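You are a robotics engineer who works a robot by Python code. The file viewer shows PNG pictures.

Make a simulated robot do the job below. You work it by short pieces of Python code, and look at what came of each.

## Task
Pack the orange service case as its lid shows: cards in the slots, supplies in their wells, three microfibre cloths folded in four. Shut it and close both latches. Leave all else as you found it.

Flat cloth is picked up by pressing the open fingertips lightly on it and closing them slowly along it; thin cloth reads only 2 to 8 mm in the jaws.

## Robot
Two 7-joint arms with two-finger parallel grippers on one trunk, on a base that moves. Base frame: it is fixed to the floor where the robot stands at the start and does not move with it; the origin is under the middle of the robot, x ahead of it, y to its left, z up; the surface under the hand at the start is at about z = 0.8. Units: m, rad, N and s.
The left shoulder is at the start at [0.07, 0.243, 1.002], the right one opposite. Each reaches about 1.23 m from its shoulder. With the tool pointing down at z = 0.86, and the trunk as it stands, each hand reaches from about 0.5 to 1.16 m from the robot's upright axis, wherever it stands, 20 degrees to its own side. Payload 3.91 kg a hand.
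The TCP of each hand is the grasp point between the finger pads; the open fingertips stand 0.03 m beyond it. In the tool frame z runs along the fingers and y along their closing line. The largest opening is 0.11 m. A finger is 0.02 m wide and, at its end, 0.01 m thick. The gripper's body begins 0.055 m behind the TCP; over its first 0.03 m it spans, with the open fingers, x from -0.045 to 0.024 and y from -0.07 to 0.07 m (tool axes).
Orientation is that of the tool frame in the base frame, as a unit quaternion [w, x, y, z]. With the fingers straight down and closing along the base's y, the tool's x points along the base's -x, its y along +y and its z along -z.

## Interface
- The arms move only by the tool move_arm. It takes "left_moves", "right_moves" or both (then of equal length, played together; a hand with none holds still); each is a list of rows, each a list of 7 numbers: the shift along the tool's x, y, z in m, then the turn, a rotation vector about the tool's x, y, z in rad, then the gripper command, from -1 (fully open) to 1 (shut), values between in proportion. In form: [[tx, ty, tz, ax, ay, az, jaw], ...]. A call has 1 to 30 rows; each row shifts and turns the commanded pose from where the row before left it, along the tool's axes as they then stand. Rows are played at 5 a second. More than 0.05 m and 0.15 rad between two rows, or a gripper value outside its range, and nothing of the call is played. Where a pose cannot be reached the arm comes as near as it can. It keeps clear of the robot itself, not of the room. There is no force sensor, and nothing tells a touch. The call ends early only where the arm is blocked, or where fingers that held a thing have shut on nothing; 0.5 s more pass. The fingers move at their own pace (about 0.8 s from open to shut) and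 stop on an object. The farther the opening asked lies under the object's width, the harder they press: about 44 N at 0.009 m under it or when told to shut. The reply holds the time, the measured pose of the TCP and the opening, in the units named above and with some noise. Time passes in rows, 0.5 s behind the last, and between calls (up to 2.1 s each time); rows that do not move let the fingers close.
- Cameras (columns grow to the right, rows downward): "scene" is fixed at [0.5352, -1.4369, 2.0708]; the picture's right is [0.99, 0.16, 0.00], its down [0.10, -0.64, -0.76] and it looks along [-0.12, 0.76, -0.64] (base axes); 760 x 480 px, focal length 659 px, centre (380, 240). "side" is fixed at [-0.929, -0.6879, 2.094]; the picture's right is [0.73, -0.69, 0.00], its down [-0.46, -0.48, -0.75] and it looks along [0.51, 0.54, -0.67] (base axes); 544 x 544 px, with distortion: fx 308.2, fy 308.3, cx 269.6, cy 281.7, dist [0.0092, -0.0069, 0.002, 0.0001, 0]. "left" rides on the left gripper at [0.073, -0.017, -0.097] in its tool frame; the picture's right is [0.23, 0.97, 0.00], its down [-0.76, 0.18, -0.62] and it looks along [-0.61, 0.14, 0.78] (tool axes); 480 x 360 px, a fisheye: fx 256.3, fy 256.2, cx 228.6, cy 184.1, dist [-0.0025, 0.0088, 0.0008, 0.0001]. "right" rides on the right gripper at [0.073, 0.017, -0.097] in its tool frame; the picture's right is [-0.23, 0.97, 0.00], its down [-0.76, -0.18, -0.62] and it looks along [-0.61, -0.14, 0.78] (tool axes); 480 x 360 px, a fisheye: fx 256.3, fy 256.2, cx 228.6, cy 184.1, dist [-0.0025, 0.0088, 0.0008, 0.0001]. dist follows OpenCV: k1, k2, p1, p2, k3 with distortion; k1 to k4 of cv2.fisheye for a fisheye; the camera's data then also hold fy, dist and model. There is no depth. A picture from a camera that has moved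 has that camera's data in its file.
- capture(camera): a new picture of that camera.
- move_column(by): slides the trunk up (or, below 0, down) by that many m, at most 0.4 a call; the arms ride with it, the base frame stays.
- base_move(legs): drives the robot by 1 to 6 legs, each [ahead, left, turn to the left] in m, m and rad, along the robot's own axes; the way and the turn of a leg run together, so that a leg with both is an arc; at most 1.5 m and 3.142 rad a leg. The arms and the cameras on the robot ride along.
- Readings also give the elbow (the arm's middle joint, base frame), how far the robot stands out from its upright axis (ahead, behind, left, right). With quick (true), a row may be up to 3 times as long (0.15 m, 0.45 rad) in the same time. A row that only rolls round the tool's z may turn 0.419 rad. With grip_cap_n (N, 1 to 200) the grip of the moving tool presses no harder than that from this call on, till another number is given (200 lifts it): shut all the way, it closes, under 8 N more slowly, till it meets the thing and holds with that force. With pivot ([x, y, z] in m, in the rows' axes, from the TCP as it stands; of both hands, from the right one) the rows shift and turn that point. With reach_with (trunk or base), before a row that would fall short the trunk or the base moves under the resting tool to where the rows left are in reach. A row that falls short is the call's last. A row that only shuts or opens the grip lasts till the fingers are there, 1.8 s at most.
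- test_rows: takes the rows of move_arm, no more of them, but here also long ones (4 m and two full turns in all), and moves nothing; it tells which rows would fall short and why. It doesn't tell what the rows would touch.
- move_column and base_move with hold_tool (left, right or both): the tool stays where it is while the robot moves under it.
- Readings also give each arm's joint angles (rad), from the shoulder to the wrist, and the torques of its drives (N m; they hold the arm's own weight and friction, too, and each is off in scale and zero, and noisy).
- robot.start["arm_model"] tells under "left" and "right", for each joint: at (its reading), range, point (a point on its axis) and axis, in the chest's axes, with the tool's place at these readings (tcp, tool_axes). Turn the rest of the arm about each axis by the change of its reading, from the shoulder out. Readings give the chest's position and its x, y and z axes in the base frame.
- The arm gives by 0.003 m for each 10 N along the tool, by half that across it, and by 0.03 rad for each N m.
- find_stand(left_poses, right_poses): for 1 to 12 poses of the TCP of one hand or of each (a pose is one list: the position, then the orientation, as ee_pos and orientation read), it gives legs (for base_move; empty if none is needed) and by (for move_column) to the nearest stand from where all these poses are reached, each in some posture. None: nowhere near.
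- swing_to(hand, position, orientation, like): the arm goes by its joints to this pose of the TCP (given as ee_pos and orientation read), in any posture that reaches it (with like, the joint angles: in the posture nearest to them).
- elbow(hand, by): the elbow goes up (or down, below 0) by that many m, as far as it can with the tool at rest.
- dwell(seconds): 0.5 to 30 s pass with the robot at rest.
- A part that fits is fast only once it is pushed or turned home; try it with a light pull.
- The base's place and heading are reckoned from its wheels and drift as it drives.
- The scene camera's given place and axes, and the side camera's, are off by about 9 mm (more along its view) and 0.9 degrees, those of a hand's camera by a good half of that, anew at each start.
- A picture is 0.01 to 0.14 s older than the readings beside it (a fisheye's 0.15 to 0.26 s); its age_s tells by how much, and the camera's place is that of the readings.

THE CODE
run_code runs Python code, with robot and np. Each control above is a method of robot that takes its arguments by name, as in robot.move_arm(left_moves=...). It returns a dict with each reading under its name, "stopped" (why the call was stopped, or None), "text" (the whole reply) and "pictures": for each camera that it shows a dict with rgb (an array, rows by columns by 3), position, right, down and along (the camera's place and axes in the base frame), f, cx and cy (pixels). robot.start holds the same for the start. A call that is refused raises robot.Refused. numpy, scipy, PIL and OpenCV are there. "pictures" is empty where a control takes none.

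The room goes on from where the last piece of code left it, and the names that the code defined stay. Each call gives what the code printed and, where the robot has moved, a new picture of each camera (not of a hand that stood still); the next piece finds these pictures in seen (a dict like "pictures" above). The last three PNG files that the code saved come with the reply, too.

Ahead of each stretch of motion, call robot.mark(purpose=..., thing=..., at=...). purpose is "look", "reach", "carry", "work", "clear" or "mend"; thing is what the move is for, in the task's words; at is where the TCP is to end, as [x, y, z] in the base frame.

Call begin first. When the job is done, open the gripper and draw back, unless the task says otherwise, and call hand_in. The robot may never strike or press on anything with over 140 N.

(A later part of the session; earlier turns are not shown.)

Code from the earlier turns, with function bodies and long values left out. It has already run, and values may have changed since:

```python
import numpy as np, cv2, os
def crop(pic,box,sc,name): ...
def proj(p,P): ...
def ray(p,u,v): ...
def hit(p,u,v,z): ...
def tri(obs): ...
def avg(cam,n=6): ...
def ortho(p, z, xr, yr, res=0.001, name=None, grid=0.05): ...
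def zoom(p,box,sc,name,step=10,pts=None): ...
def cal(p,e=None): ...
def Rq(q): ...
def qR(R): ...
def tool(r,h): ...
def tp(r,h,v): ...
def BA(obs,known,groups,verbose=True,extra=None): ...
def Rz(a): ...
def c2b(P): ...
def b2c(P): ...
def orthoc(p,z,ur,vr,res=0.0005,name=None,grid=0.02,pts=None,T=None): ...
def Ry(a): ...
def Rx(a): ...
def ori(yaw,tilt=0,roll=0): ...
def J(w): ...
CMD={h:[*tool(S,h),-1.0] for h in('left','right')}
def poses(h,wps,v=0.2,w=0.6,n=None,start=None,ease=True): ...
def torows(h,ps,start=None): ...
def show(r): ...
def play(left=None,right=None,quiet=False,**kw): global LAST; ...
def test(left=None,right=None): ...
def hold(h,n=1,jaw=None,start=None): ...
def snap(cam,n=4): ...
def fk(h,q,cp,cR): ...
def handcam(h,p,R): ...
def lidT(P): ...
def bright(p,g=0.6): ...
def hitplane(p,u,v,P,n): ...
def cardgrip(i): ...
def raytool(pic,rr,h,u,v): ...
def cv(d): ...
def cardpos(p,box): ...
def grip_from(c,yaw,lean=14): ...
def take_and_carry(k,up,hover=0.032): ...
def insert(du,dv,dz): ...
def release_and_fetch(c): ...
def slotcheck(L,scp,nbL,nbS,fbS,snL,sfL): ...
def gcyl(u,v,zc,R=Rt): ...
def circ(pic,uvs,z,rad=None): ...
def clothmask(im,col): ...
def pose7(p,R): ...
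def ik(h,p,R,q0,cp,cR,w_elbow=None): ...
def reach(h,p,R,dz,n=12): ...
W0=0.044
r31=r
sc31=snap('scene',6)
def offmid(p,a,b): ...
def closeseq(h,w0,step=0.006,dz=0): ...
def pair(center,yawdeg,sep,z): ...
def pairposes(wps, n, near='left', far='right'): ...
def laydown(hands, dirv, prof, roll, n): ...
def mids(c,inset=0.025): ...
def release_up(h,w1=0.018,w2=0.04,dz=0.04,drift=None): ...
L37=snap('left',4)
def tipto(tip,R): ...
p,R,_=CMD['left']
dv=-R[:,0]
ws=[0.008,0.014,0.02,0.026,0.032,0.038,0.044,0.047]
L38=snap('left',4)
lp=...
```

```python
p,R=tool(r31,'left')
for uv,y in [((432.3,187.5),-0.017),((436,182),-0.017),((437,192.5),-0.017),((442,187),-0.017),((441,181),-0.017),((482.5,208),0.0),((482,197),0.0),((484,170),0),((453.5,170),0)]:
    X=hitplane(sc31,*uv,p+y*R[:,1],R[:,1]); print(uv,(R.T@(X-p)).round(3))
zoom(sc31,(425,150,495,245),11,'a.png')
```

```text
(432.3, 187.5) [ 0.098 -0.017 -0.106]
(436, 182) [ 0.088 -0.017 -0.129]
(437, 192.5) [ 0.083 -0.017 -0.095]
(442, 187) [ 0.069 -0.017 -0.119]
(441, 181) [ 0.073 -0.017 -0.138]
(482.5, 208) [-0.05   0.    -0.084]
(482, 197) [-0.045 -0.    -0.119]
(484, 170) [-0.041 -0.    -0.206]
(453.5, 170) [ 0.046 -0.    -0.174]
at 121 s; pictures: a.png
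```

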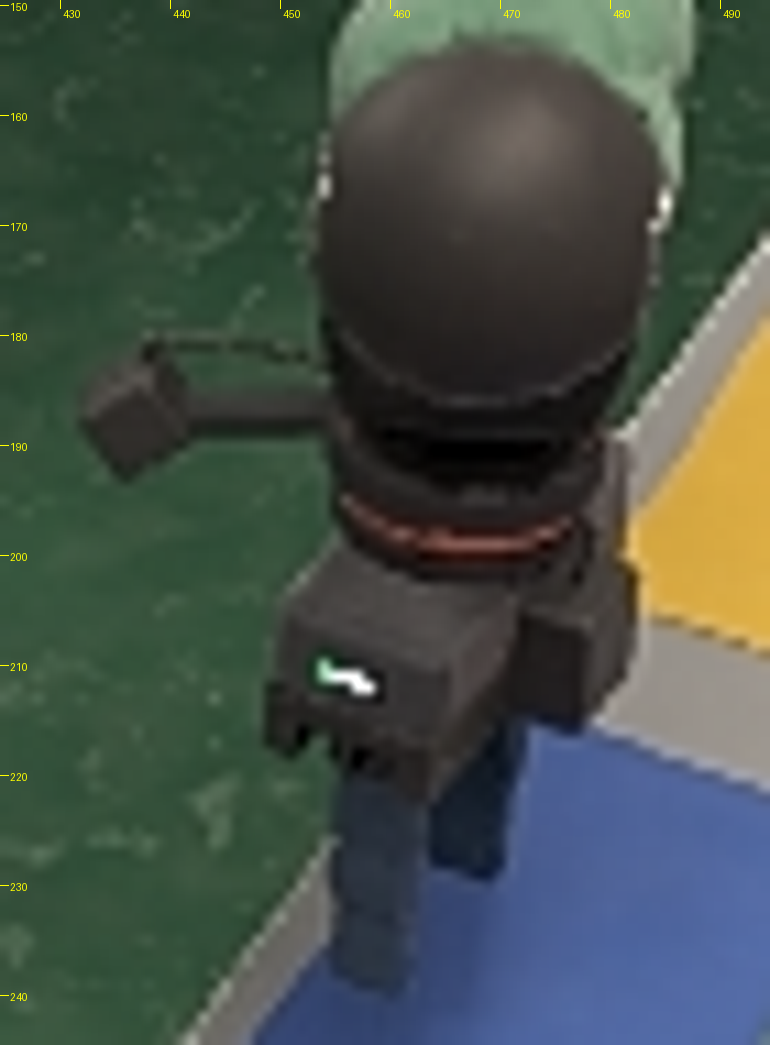

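```python
RL=ori(-110.5,4); RR_=ori(-110.5,-20)
tl=c2b([-0.190,0.136,0.7985]); trt=tl-0.102*ori(-110.5)[:,0]; trt[2]=0.8005; print(b2c(trt))
a=tipto(tl,RL); b=tipto(trt,RR_)
p=CMD['left'][0]
lp=poses('left',[(p+[0,0,0.018],),(a+[0,0,0.022],RL,J(W0))],v=0.06)
rp=poses('right',[(b+cv([0,-0.04,0.045]),RR_,J(W0)),(b+[0,0,0.022],)],v=0.15,w=0.7)
print(len(lp),len(rp)); t=test(left=lp,right=rp)
if 'every row' in t['text']:
    robot.mark(purpose='reach',thing='blue microfibre cloth',at=a.tolist())
    r=play(left=lp,right=rp); r39=r; print(r['right_joint angles'],r['right_joint torques'],r['left_joint torques'])
    L39=snap('left',4); R39=snap('right',4); sc39=snap('scene',4)
    orthoc(L39,0.801,(-0.35,-0.02),(-0.03,0.22),0.0004,'a.png',grid=0.02)
    orthoc(R39,0.801,(-0.35,-0.02),(-0.03,0.22),0.0004,'b.png',grid=0.02)
    crop(sc39,(420,160,560,320),6,'c.png')
```

```text
[-0.1979  0.0343  0.8005]
8 16
every row is in reach
t=124.5 stopped=None
 left p=[ 0.6201 -0.0341  0.8521] case=[-0.1901  0.138   0.8521] err=[-0.3 -0.   1.7] rot=[ 0.1   0.03 -0.05] w=0.0443
 right p=[ 0.5794 -0.1404  0.8519] case=[-0.1999  0.0246  0.8519] err=[-0.9  0.8  1.2] rot=[-0.15 -0.2   0.06] w=0.0428
[1.159, 0.972, -1.304, 2.318, -1.836, 1.321, 0.093] [32.58, 10.46, 13.36, 4.21, -0.33, -0.72, 0.03] [44.93, -1.03, 20.89, 2.31, 0.34, -0.2, -0.02]
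at 125 s; pictures: scene, right, left, side, a.png, b.png, c.png
```

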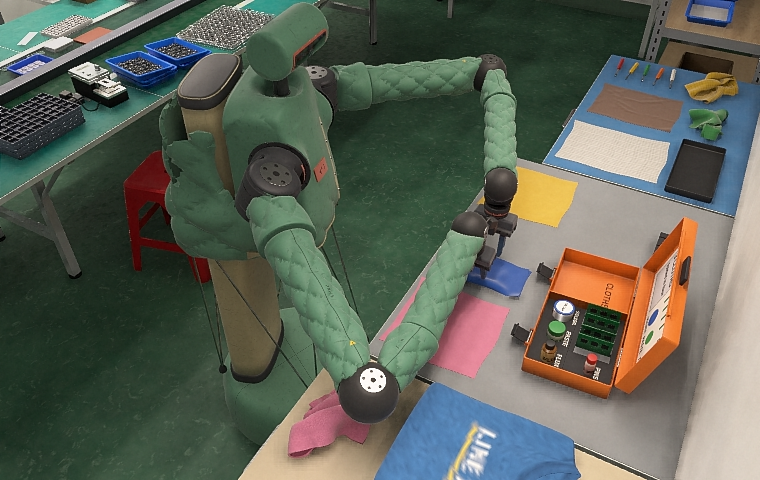

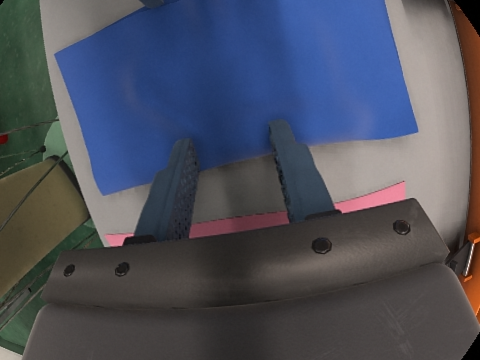

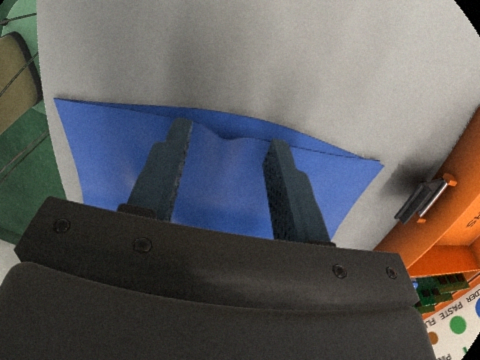

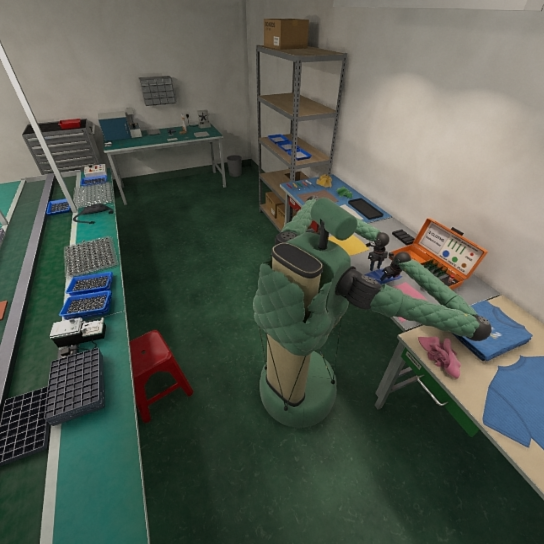

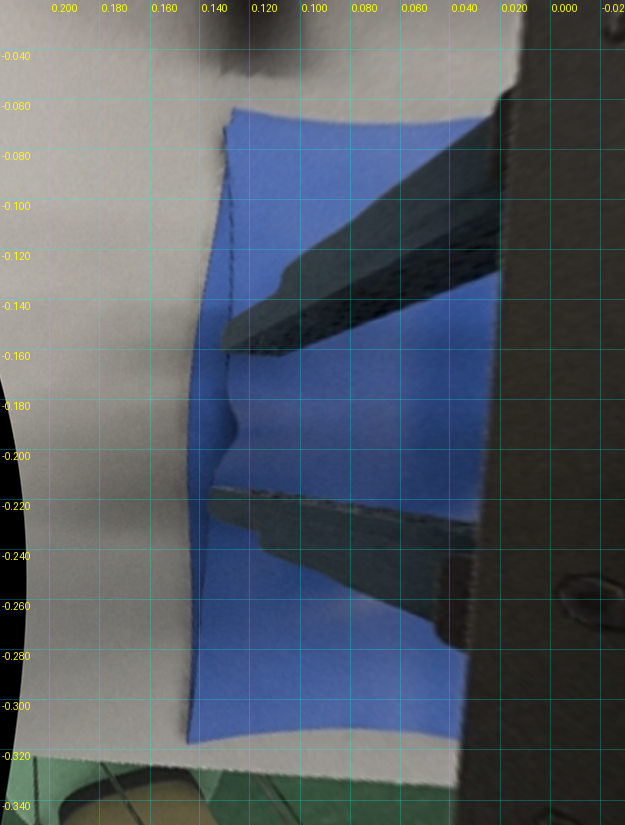

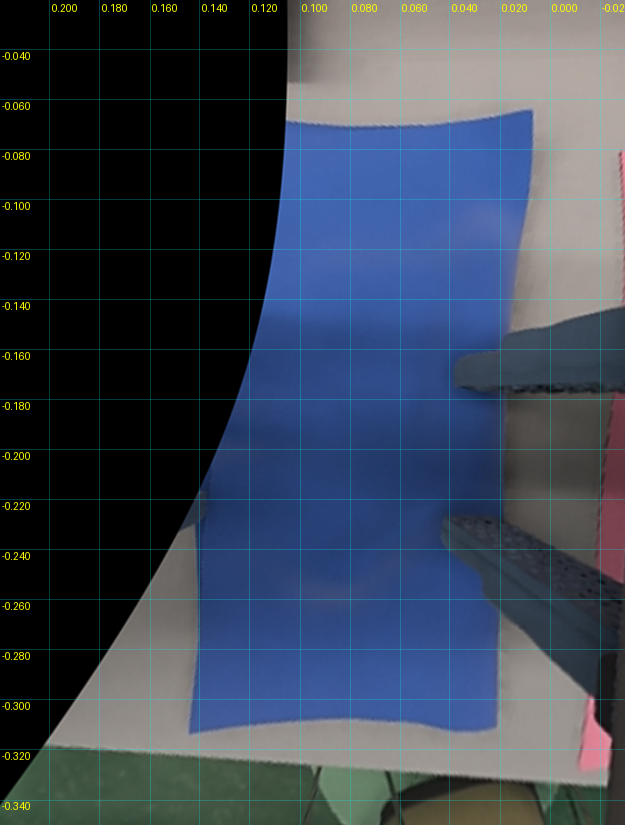

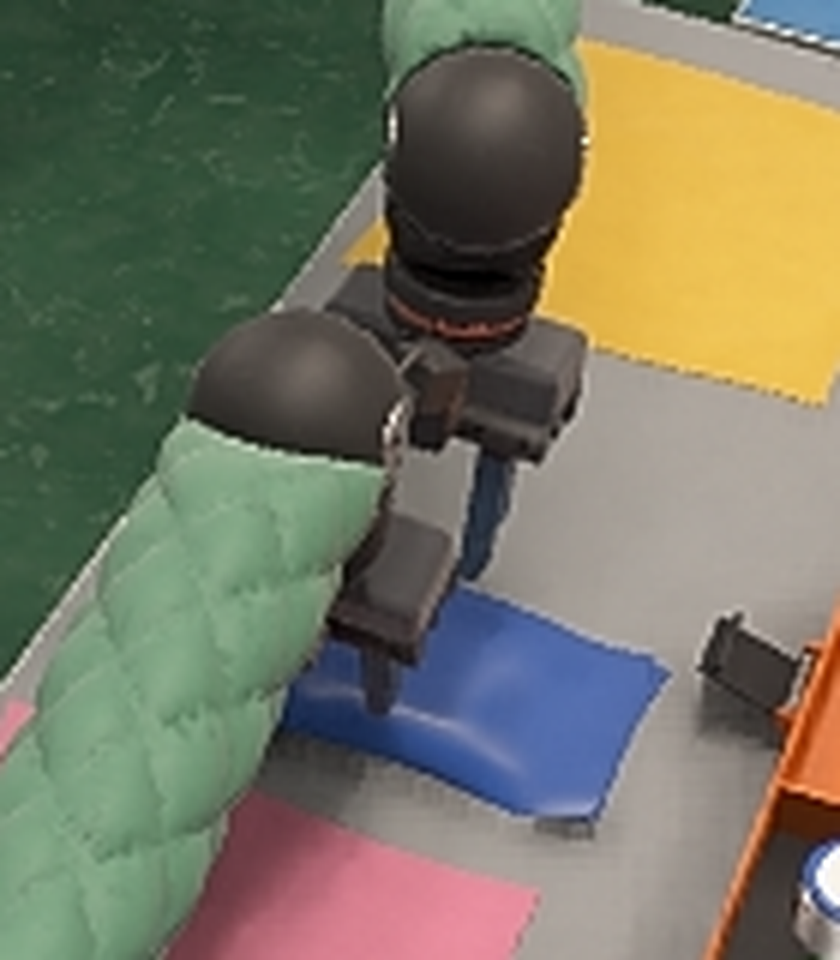

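```python
RL=ori(-106.5,4); RR_=ori(-106.5,-20)
tl=c2b([-0.1908,0.1362,0.7983]); trt=c2b([-0.1895,0.0345,0.8003])
a=tipto(tl,RL); b=tipto(trt,RR_)
lp=poses('left',[(a+[0,0,0.008],RL),(a,)],n=5); rp=poses('right',[(b+[0,0,0.010],RR_),(b,)],n=5)
robot.mark(purpose='reach',thing='blue microfibre cloth',at=a.tolist())
r=play(left=lp,right=rp); print(r['left_joint torques'],r['right_joint torques'])
L40=snap('left',4); R40=snap('right',4)
zoom(bright(L40,.7),(120,60,360,200),4,'a.png');zoom(bright(R40,.7),(120,60,360,200),4,'b.png')
```

```text
t=125.8 stopped=None
 left p=[ 0.6196 -0.0334  0.8321] case=[-0.1908  0.1385  0.8321] err=[0.1 0.2 3.9] rot=[-0.01 -0.01 -0.15] w=0.0443
 right p=[ 0.5884 -0.1426  0.8329] case=[-0.1906  0.0249  0.8329] err=[-0.8  1.   4.4] rot=[-0.01 -0.01  0.18] w=0.0425
[43.23, -1.54, 18.25, 2.3, 0.21, -0.19, -0.03] [29.43, 11.78, 10.78, 4.27, -0.04, 0.19, 0.04]
at 126 s; pictures: scene, right, left, side, a.png, b.png
```

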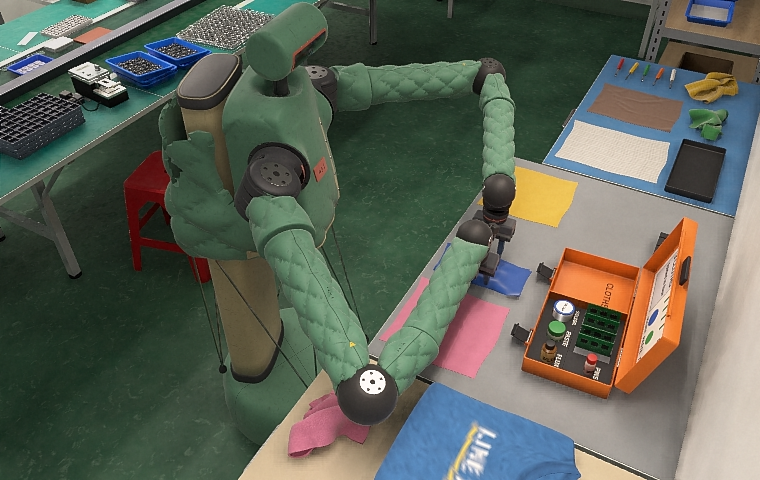

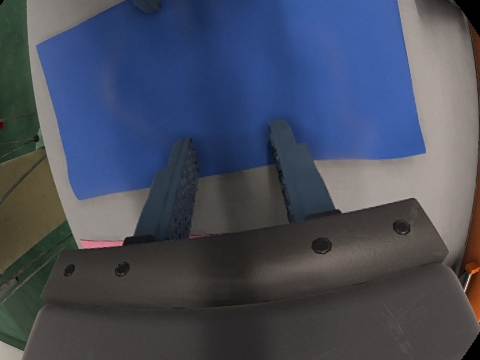

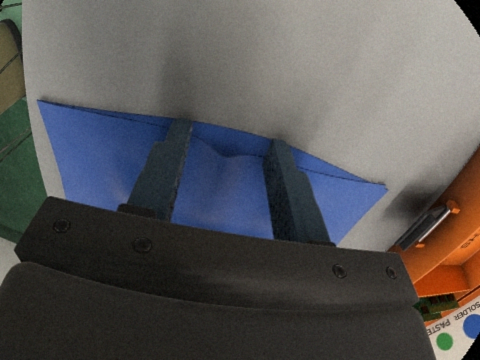

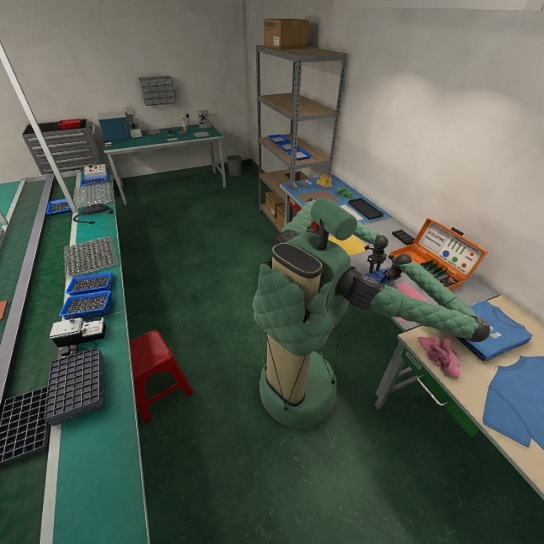

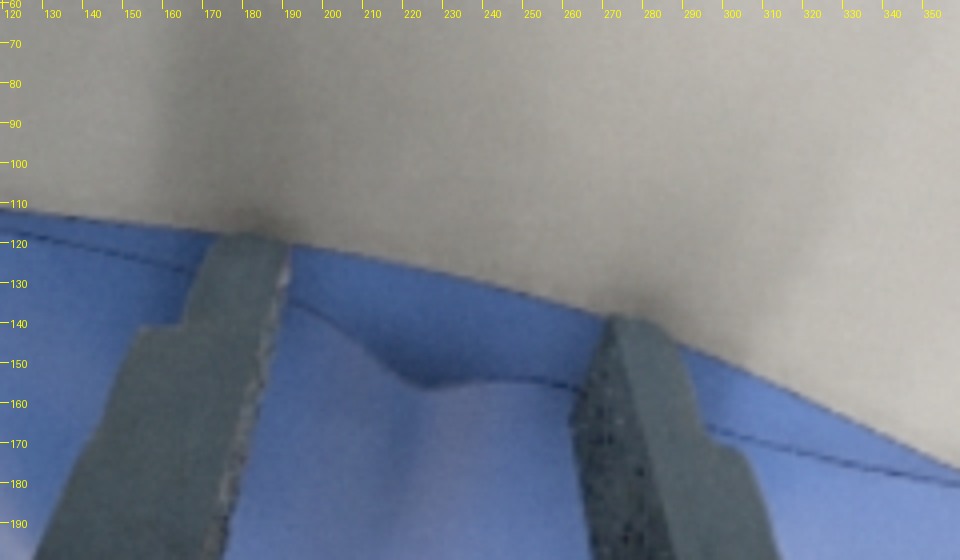

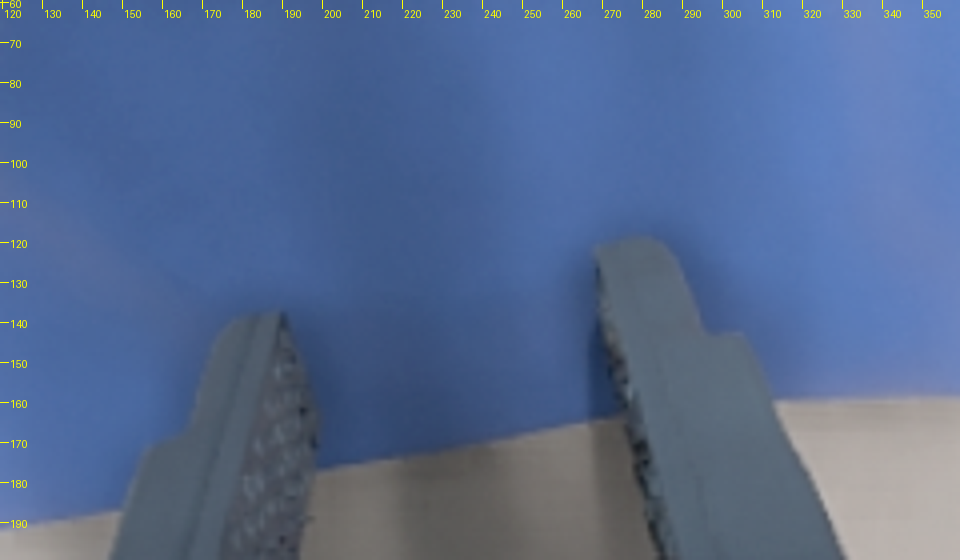

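```python
robot.mark(purpose='work',thing='blue microfibre cloth (second fold)',at=a.tolist())
r=play(left=closeseq('left',W0),right=closeseq('right',W0),grip_cap_n=30); print(r['left_joint torques'],r['right_joint torques'])
r41=r; L41=snap('left',4); R41=snap('right',4); sc41=snap('scene',4)
zoom(bright(L41,.7),(20,60,420,260),3,'a.png',step=20);zoom(bright(R41,.7),(20,0,440,230),3,'b.png',step=20); crop(sc41,(420,200,560,320),6,'c.png')
```

```text
t=129.5 stopped=None
 left p=[ 0.6192 -0.0332  0.832 ] case=[-0.1912  0.1386  0.832 ] err=[-0.3  0.4  3.8] rot=[-0.24  0.1  -0.14] w=0.0022
 right p=[ 0.5888 -0.1425  0.8328] case=[-0.1902  0.0251  0.8328] err=[-0.4  1.1  4.3] rot=[-0.47  0.17 -0.39] w=0.0032
[43.05, -1.68, 18.41, 3.52, 0.15, -0.02, -0.15] [28.84, 11.18, 9.99, 3.89, -0.03, 0.2, 0.13]
at 130 s; pictures: scene, right, left, side, a.png, b.png, c.png
```

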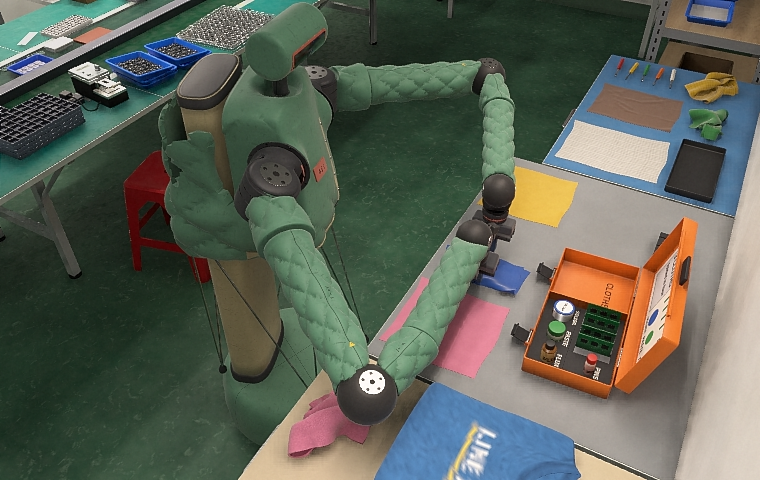

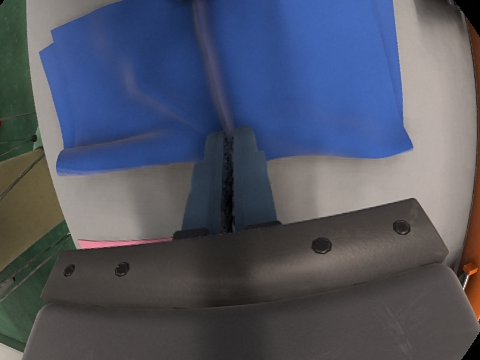

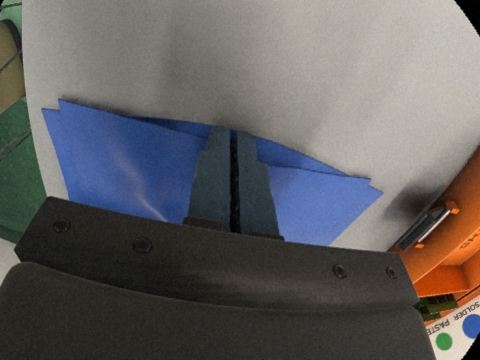

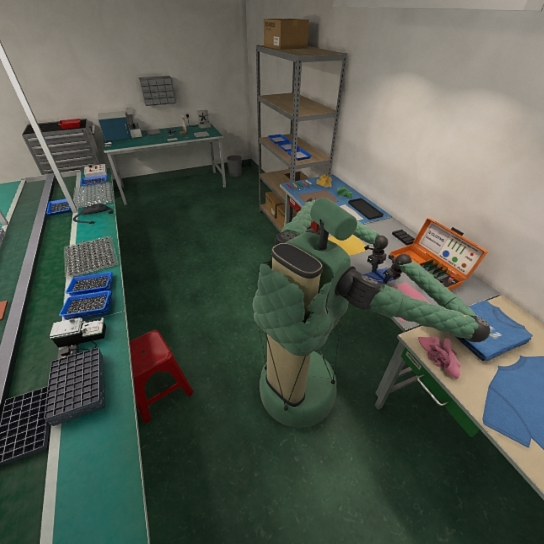

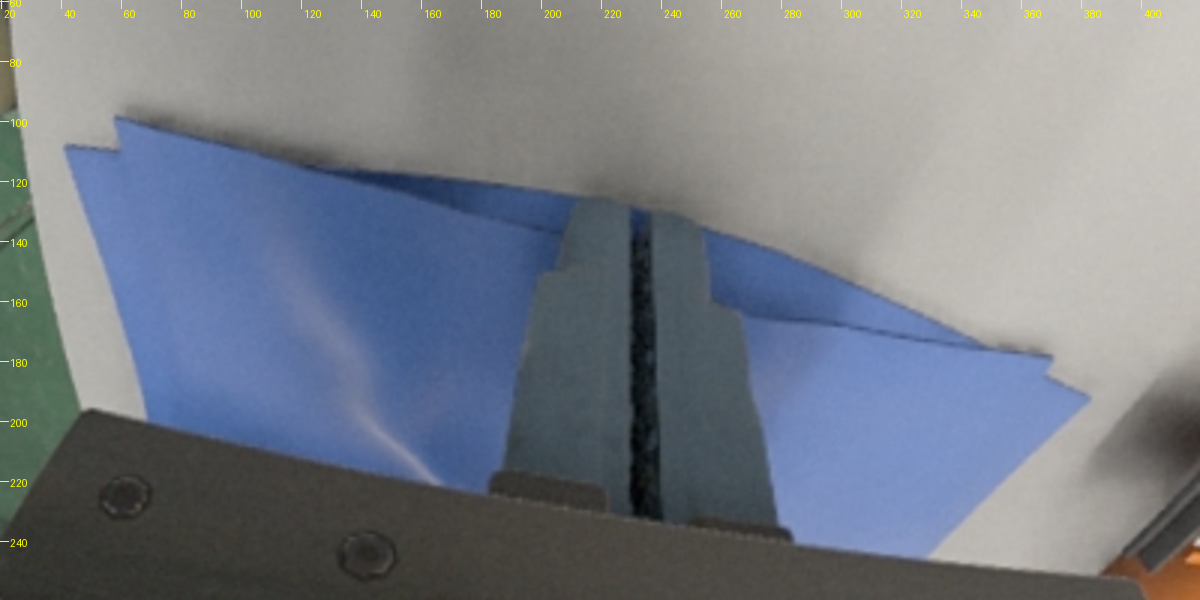

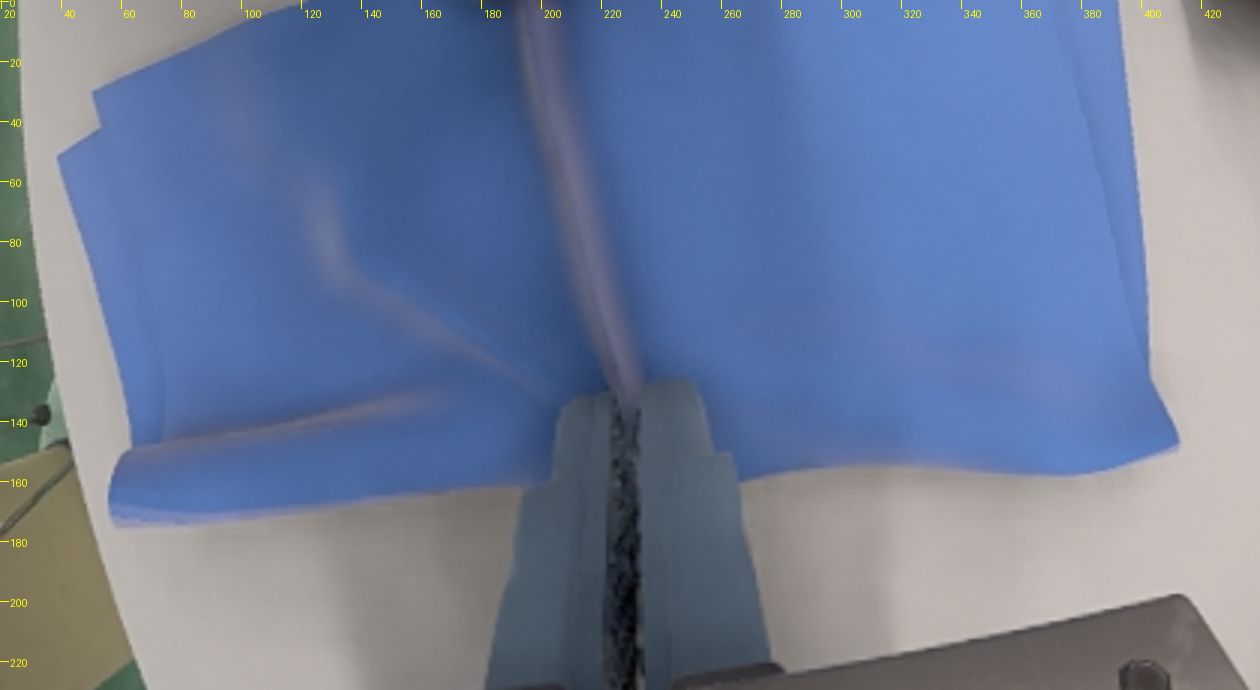

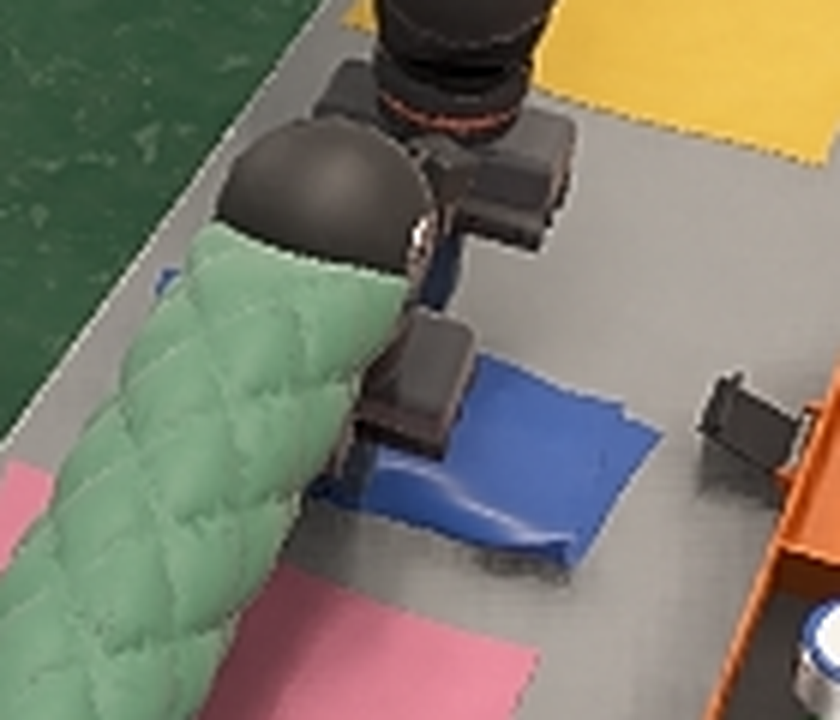

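```python
orthoc(L41,0.8005,(-0.27,-0.11),(0.08,0.17),0.0002,'a.png',grid=0.01)
orthoc(L40,0.8005,(-0.27,-0.11),(0.08,0.17),0.0002,'b.png',grid=0.01)
for uv in [(191,119),(271,139)]: print(b2c(hit(cal(L40),*uv,0.8005)))
p,R=tool(r41,'left'); print([b2c(p+R@np.array([s,0,0.03])) for s in(-0.01,0.01)])
```

```text
[-0.2148  0.1466  0.8005]
[-0.1677  0.1443  0.8005]
[array([-0.1912,  0.1266,  0.8027]), array([-0.191 ,  0.1465,  0.8014])]
at 130 s; pictures: a.png, b.png
```

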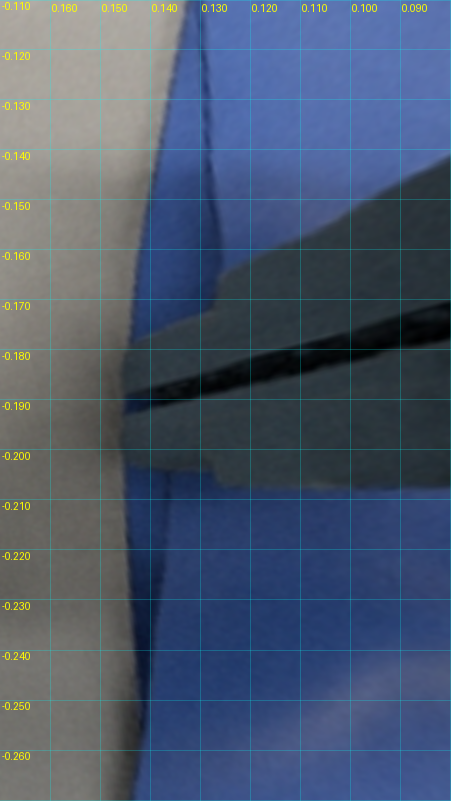

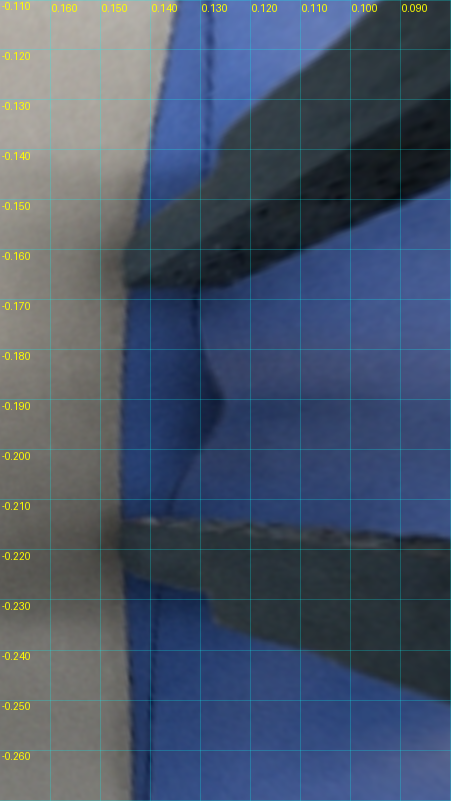

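```python
p,R,_=CMD['left']
ws=[0.008,0.016,0.024,0.032,0.040]
lp=[(p+[0,0,0.0008],R,J(w)) for w in ws]
RL=ori(-111,0); a=tipto(c2b([-0.1905,0.1475,0.7975]),RL)
lp+=poses('left',[(p+[0,0,0.012],),(a+[0,0,0.012],RL)],start=lp[-1],n=4)
robot.mark(purpose='mend',thing='blue microfibre cloth',at=a.tolist())
r=play(left=lp+[lp[-1]]); r42=r
L42=snap('left',6)
p,R=tool(r42,'left'); fp=[b2c(p+R@np.array([s,t,0.03])) for s in(-0.01,0.01) for t in(-0.029,-0.02,0.02,0.029)]
orthoc(L42,0.8015,(-0.27,-0.11),(0.08,0.17),0.0002,'a.png',grid=0.01,pts=fp); print(np.array(fp))
```

```text
t=137.7 stopped=None
 left p=[ 0.622 -0.025  0.841] case=[-0.1908  0.1472  0.841 ] err=[-0.3 -0.2  1.5] rot=[0.09 0.06 0.1 ] w=0.0403
 right p=[ 0.5891 -0.1428  0.8328] case=[-0.1899  0.0249  0.8328] err=[-0.1  0.8  4.3] rot=[-0.39  0.22 -0.31] w=0.0032
[[-0.2206  0.1399  0.811 ]
 [-0.2116  0.1391  0.811 ]
 [-0.1718  0.1356  0.811 ]
 [-0.1628  0.1348  0.8109]
 [-0.2188  0.1598  0.8111]
 [-0.2099  0.159   0.811 ]
 [-0.17    0.1555  0.811 ]
 [-0.1611  0.1547  0.811 ]]
at 138 s; pictures: scene, left, side, a.png
```

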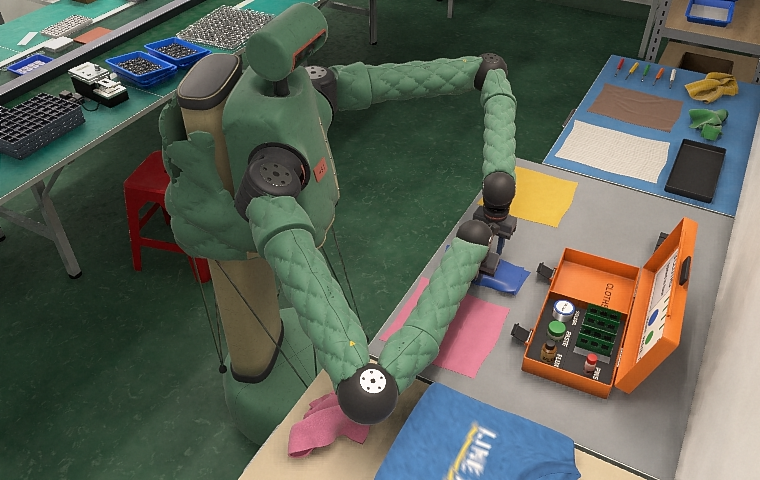

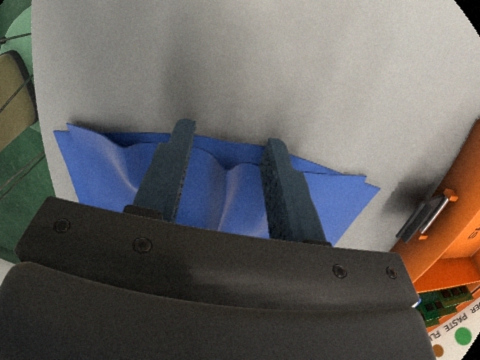

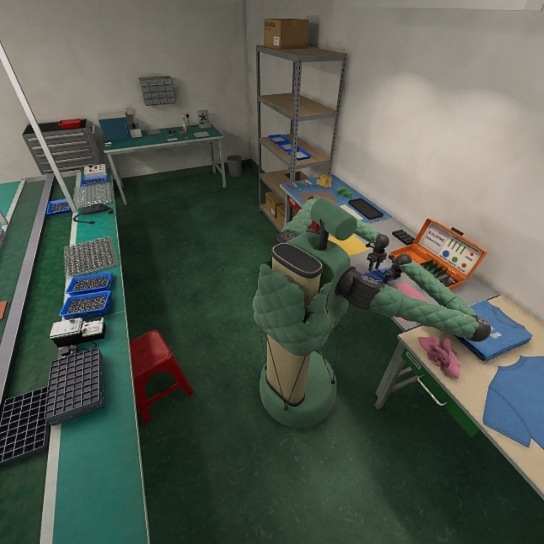

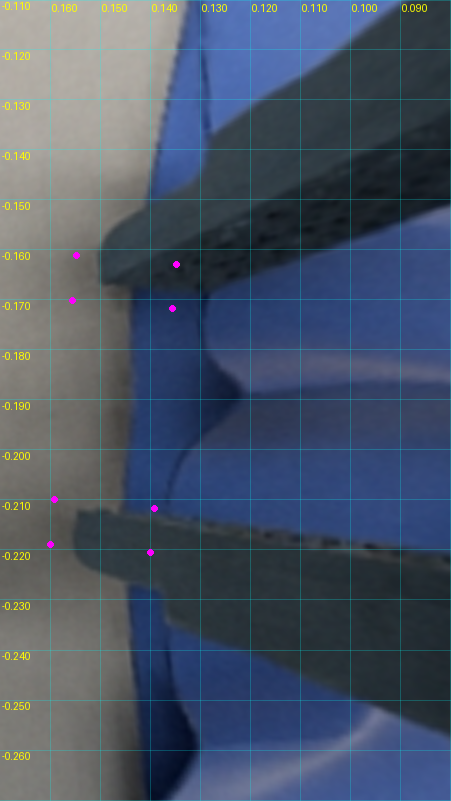

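```python
a=a+cv([0,-0.0005,0.0003])
r=play(left=poses('left',[(a,)],n=3)); print(r['left_joint torques'])
r=play(left=closeseq('left',0.040),grip_cap_n=30); print(r['left_joint torques'])
r43=r; L43=snap('left',4); R43=snap('right',4); sc43=snap('scene',4)
zoom(bright(L43,.7),(20,60,420,260),3,'a.png',step=20);zoom(bright(R43,.7),(20,0,440,230),3,'b.png',step=20)
```

```text
t=139.1 stopped=None
 left p=[ 0.6223 -0.0251  0.8315] case=[-0.1905  0.1472  0.8315] err=[0.1 0.2 3.7] rot=[-0.06  0.09  0.03] w=0.0403
 right p=[ 0.5891 -0.1428  0.8328] case=[-0.1899  0.0249  0.8328] err=[-0.1  0.8  4.3] rot=[-0.39  0.22 -0.31] w=0.0032
[40.45, -1.3, 17.04, 2.4, 0.37, 0.05, -0.12]
t=141.8 stopped=None
 left p=[ 0.6225 -0.0256  0.8314] case=[-0.1901  0.1468  0.8314] err=[ 0.3 -0.3  3.6] rot=[ 0.16 -0.03  0.03] w=0.0022
 right p=[ 0.5891 -0.1428  0.8328] case=[-0.1899  0.0249  0.8328] err=[-0.1  0.8  4.3] rot=[-0.23  0.19 -0.28] w=0.0032
[43.66, -3.09, 19.37, 2.91, 0.24, -0.2, -0.29]
at 142 s; pictures: scene, left, side, a.png, b.png
```

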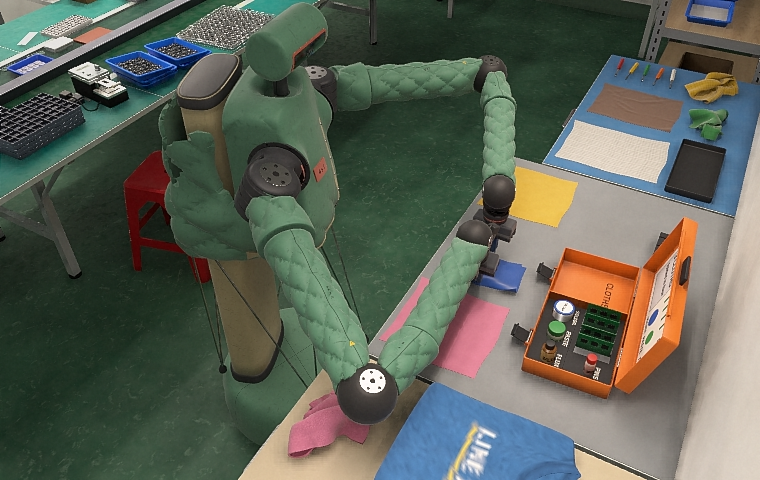

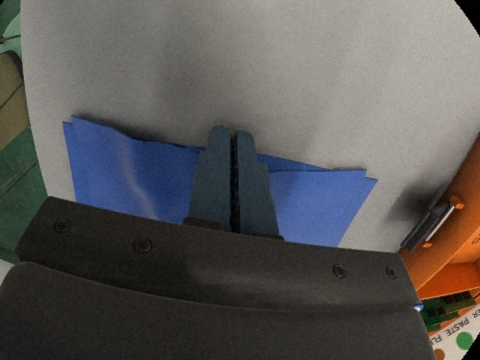

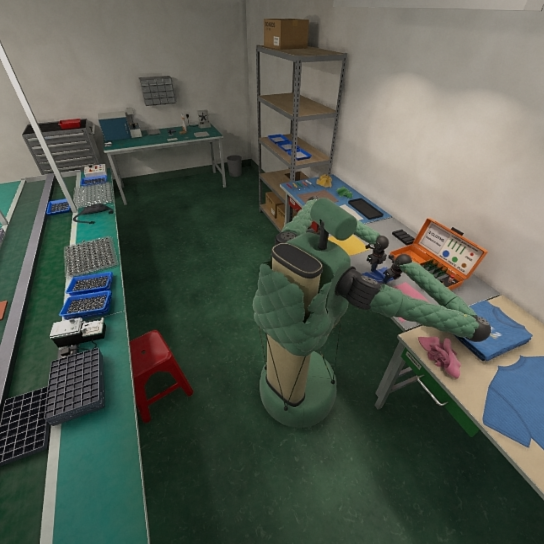

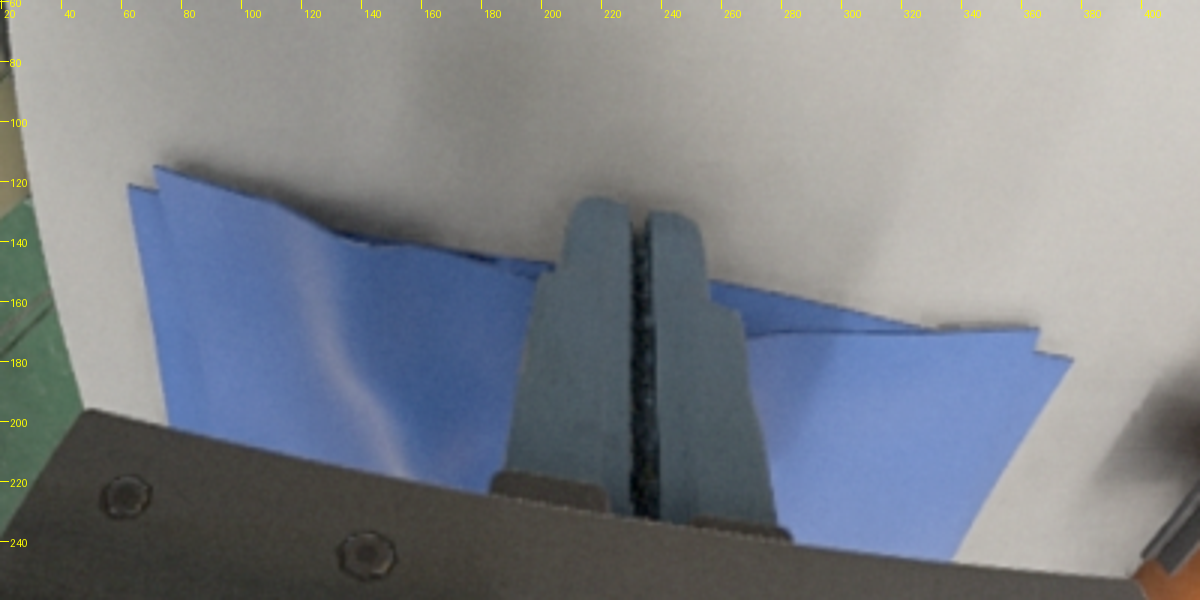

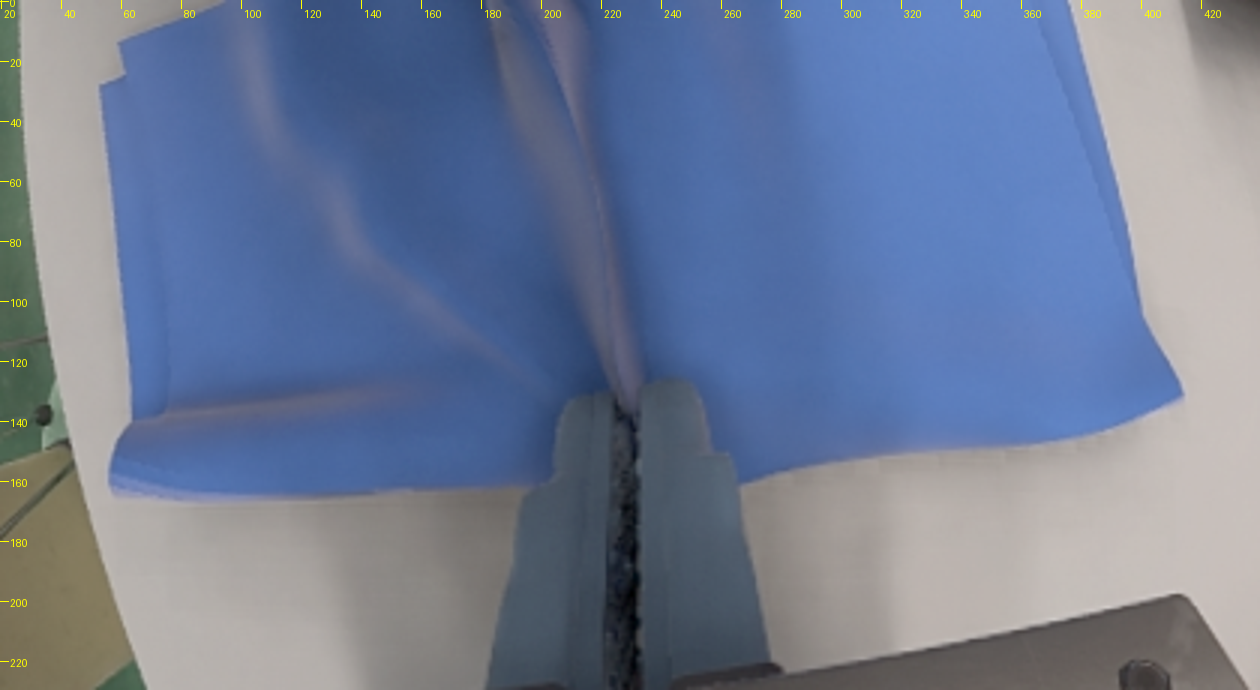

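```python
pl=CMD['left'][0]; pr=CMD['right'][0]
robot.mark(purpose='work',thing='blue microfibre cloth (second fold)',at=(pl+[0,0,0.14]).tolist())
lp=poses('left',[(pl+cv([0,-0.001,0.03]),),(pl+cv([0.0,-0.001,0.14]),)],n=9); rp=poses('right',[(pr+[0,0,0.03],),(pr+[0,0,0.14],)],n=9)
r=play(left=lp,right=rp)
r44=r; L44=snap('left',4); R44=snap('right',4); sc44=snap('scene',4); sd44=snap('side',6)
zoom(bright(L44,.7),(140,0,340,200),4,'a.png',step=20);zoom(bright(R44,.7),(120,0,320,200),4,'b.png',step=20); crop(sd44,(340,210,430,300),9,'c.png')
```

```text
t=144.1 stopped=None
 left p=[ 0.6225 -0.0257  0.9699] case=[-0.1901  0.1467  0.9699] err=[0.6 0.6 2.1] rot=[ 0.16 -0.03  0.03] w=0.0022
 right p=[ 0.5881 -0.1424  0.9695] case=[-0.1909  0.025   0.9695] err=[-1.1  1.2  1. ] rot=[ 0.07  0.16 -0.13] w=0.0022
at 145 s; pictures: scene, right, left, side, a.png, b.png, c.png
```

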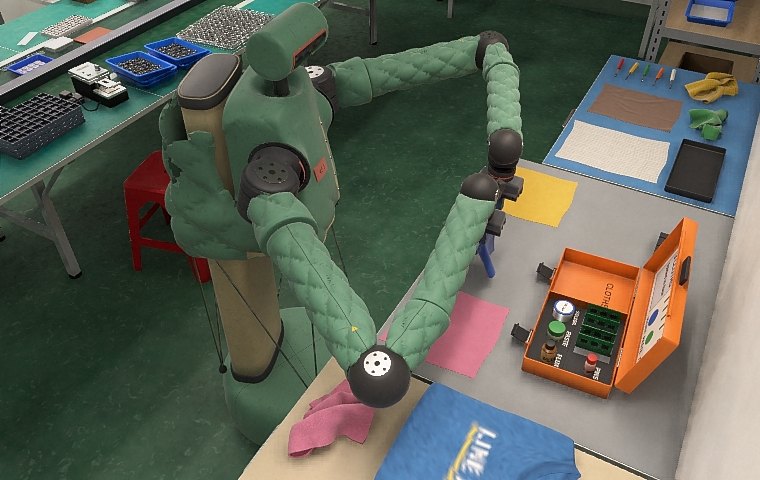

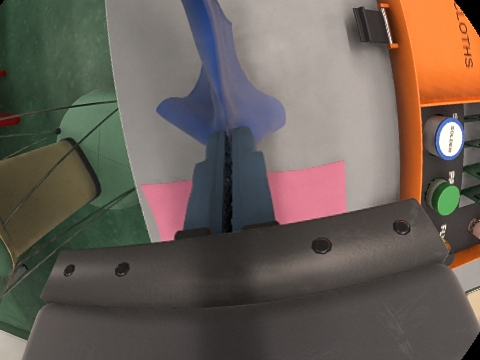

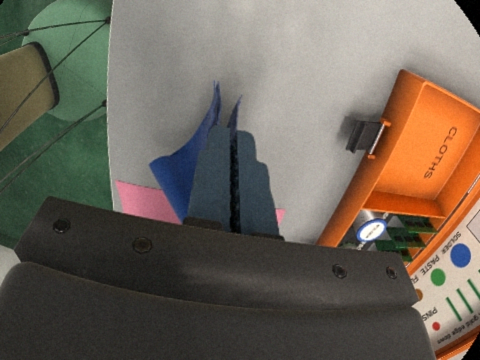

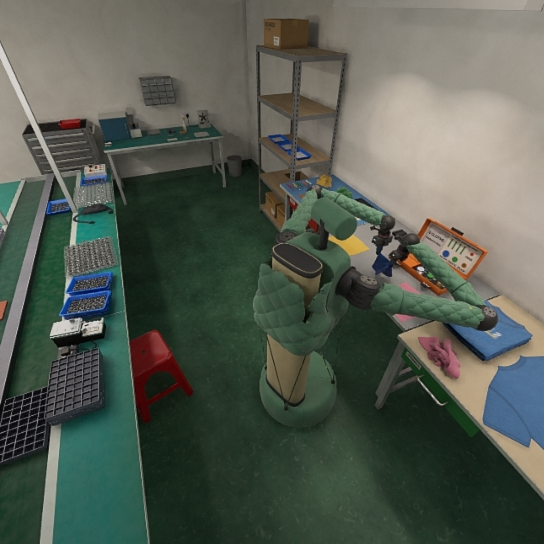

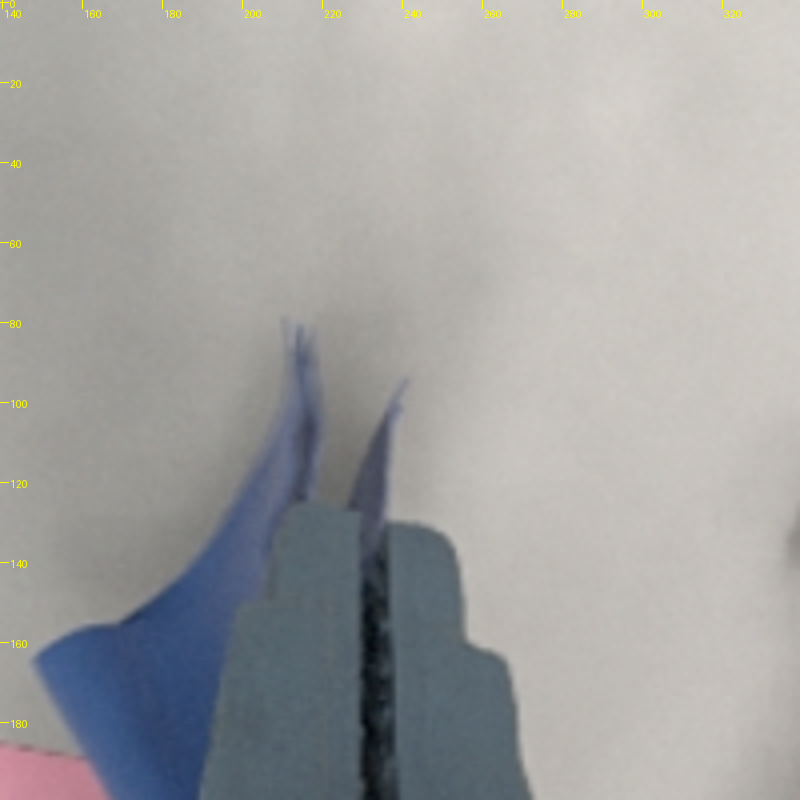

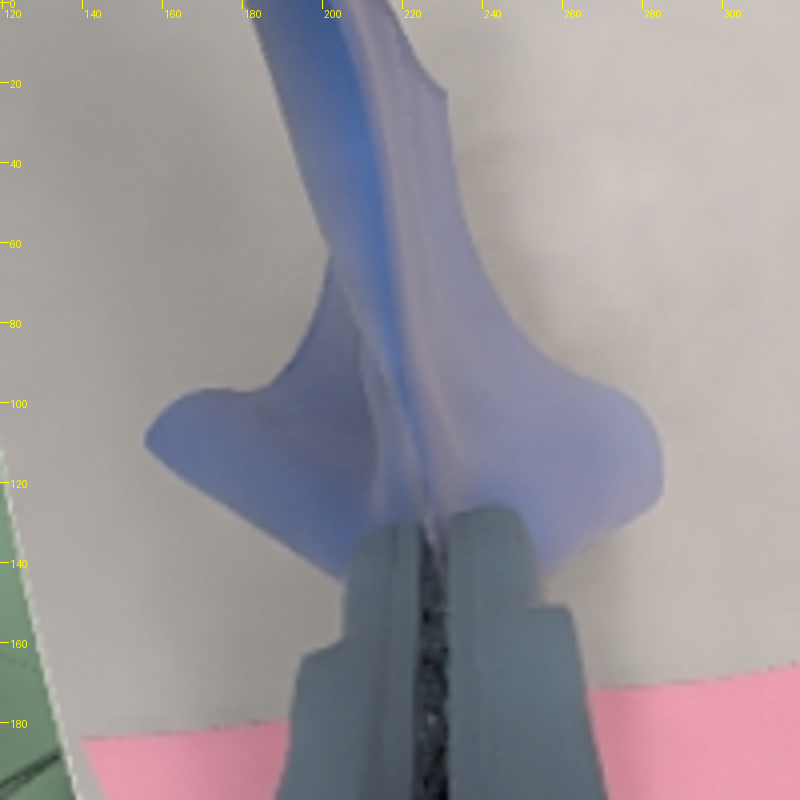

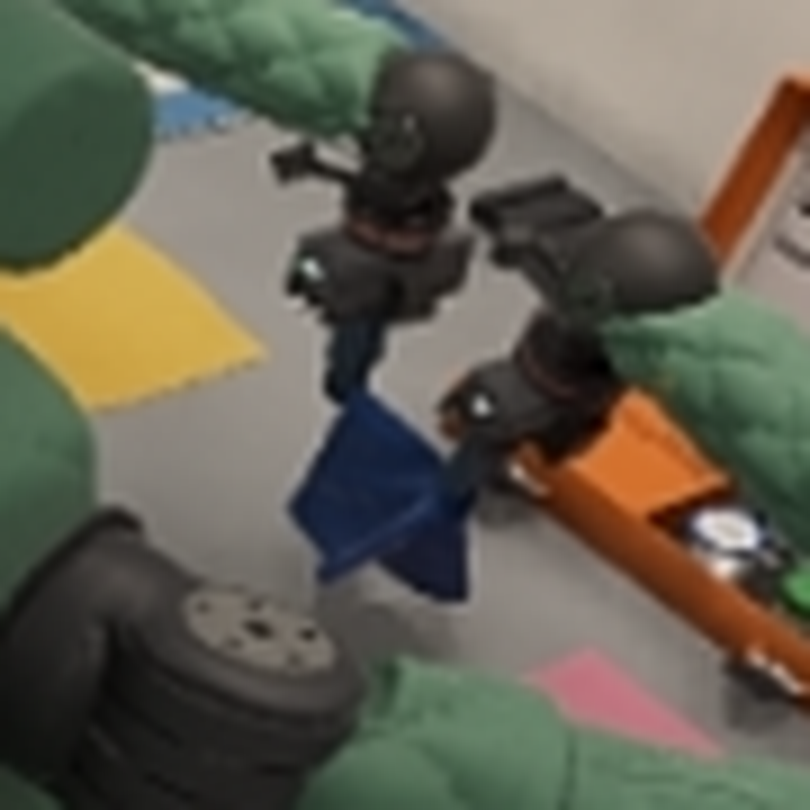

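```python
for nm,o in [('near crease corner',[(R44,155.5,109.5),(L44,148,164.5),(sd44,375.3,274.3)]),('far crease corner',[(R44,285,120),(sd44,391.6,276.6)]),('near open',[(L44,213,80),(sd44,372,266.3)]),('far open',[(L44,241,94),(R44,231,22)])]:
    P,e=tri([(cal(a),u,v) for a,u,v in o]); print(nm,b2c(P),e)
for h in CMD: print(b2c(tp(r44,h,[0,0,0.03])))
zoom(sc44,(465,215,515,290),12,'a.png')
```

```text
near crease corner [-0.2604  0.0656  0.8588] [array([0.7, 2.6]), array([2. , 0.5]), array([-0.6, -0.2])]
far crease corner [-0.144   0.0294  0.8203] [array([0.1, 0.1]), array([-0., -0.])]
near open [-0.2044  0.1518  0.8371] [array([2. , 2.4]), array([-0.5, -0. ])]
far open [-0.177   0.1399  0.8242] [array([0.7, 0. ]), array([-0.7,  0.3])]
[-0.1902  0.1467  0.9399]
[-0.1909  0.0354  0.9413]
at 145 s; pictures: a.png
```

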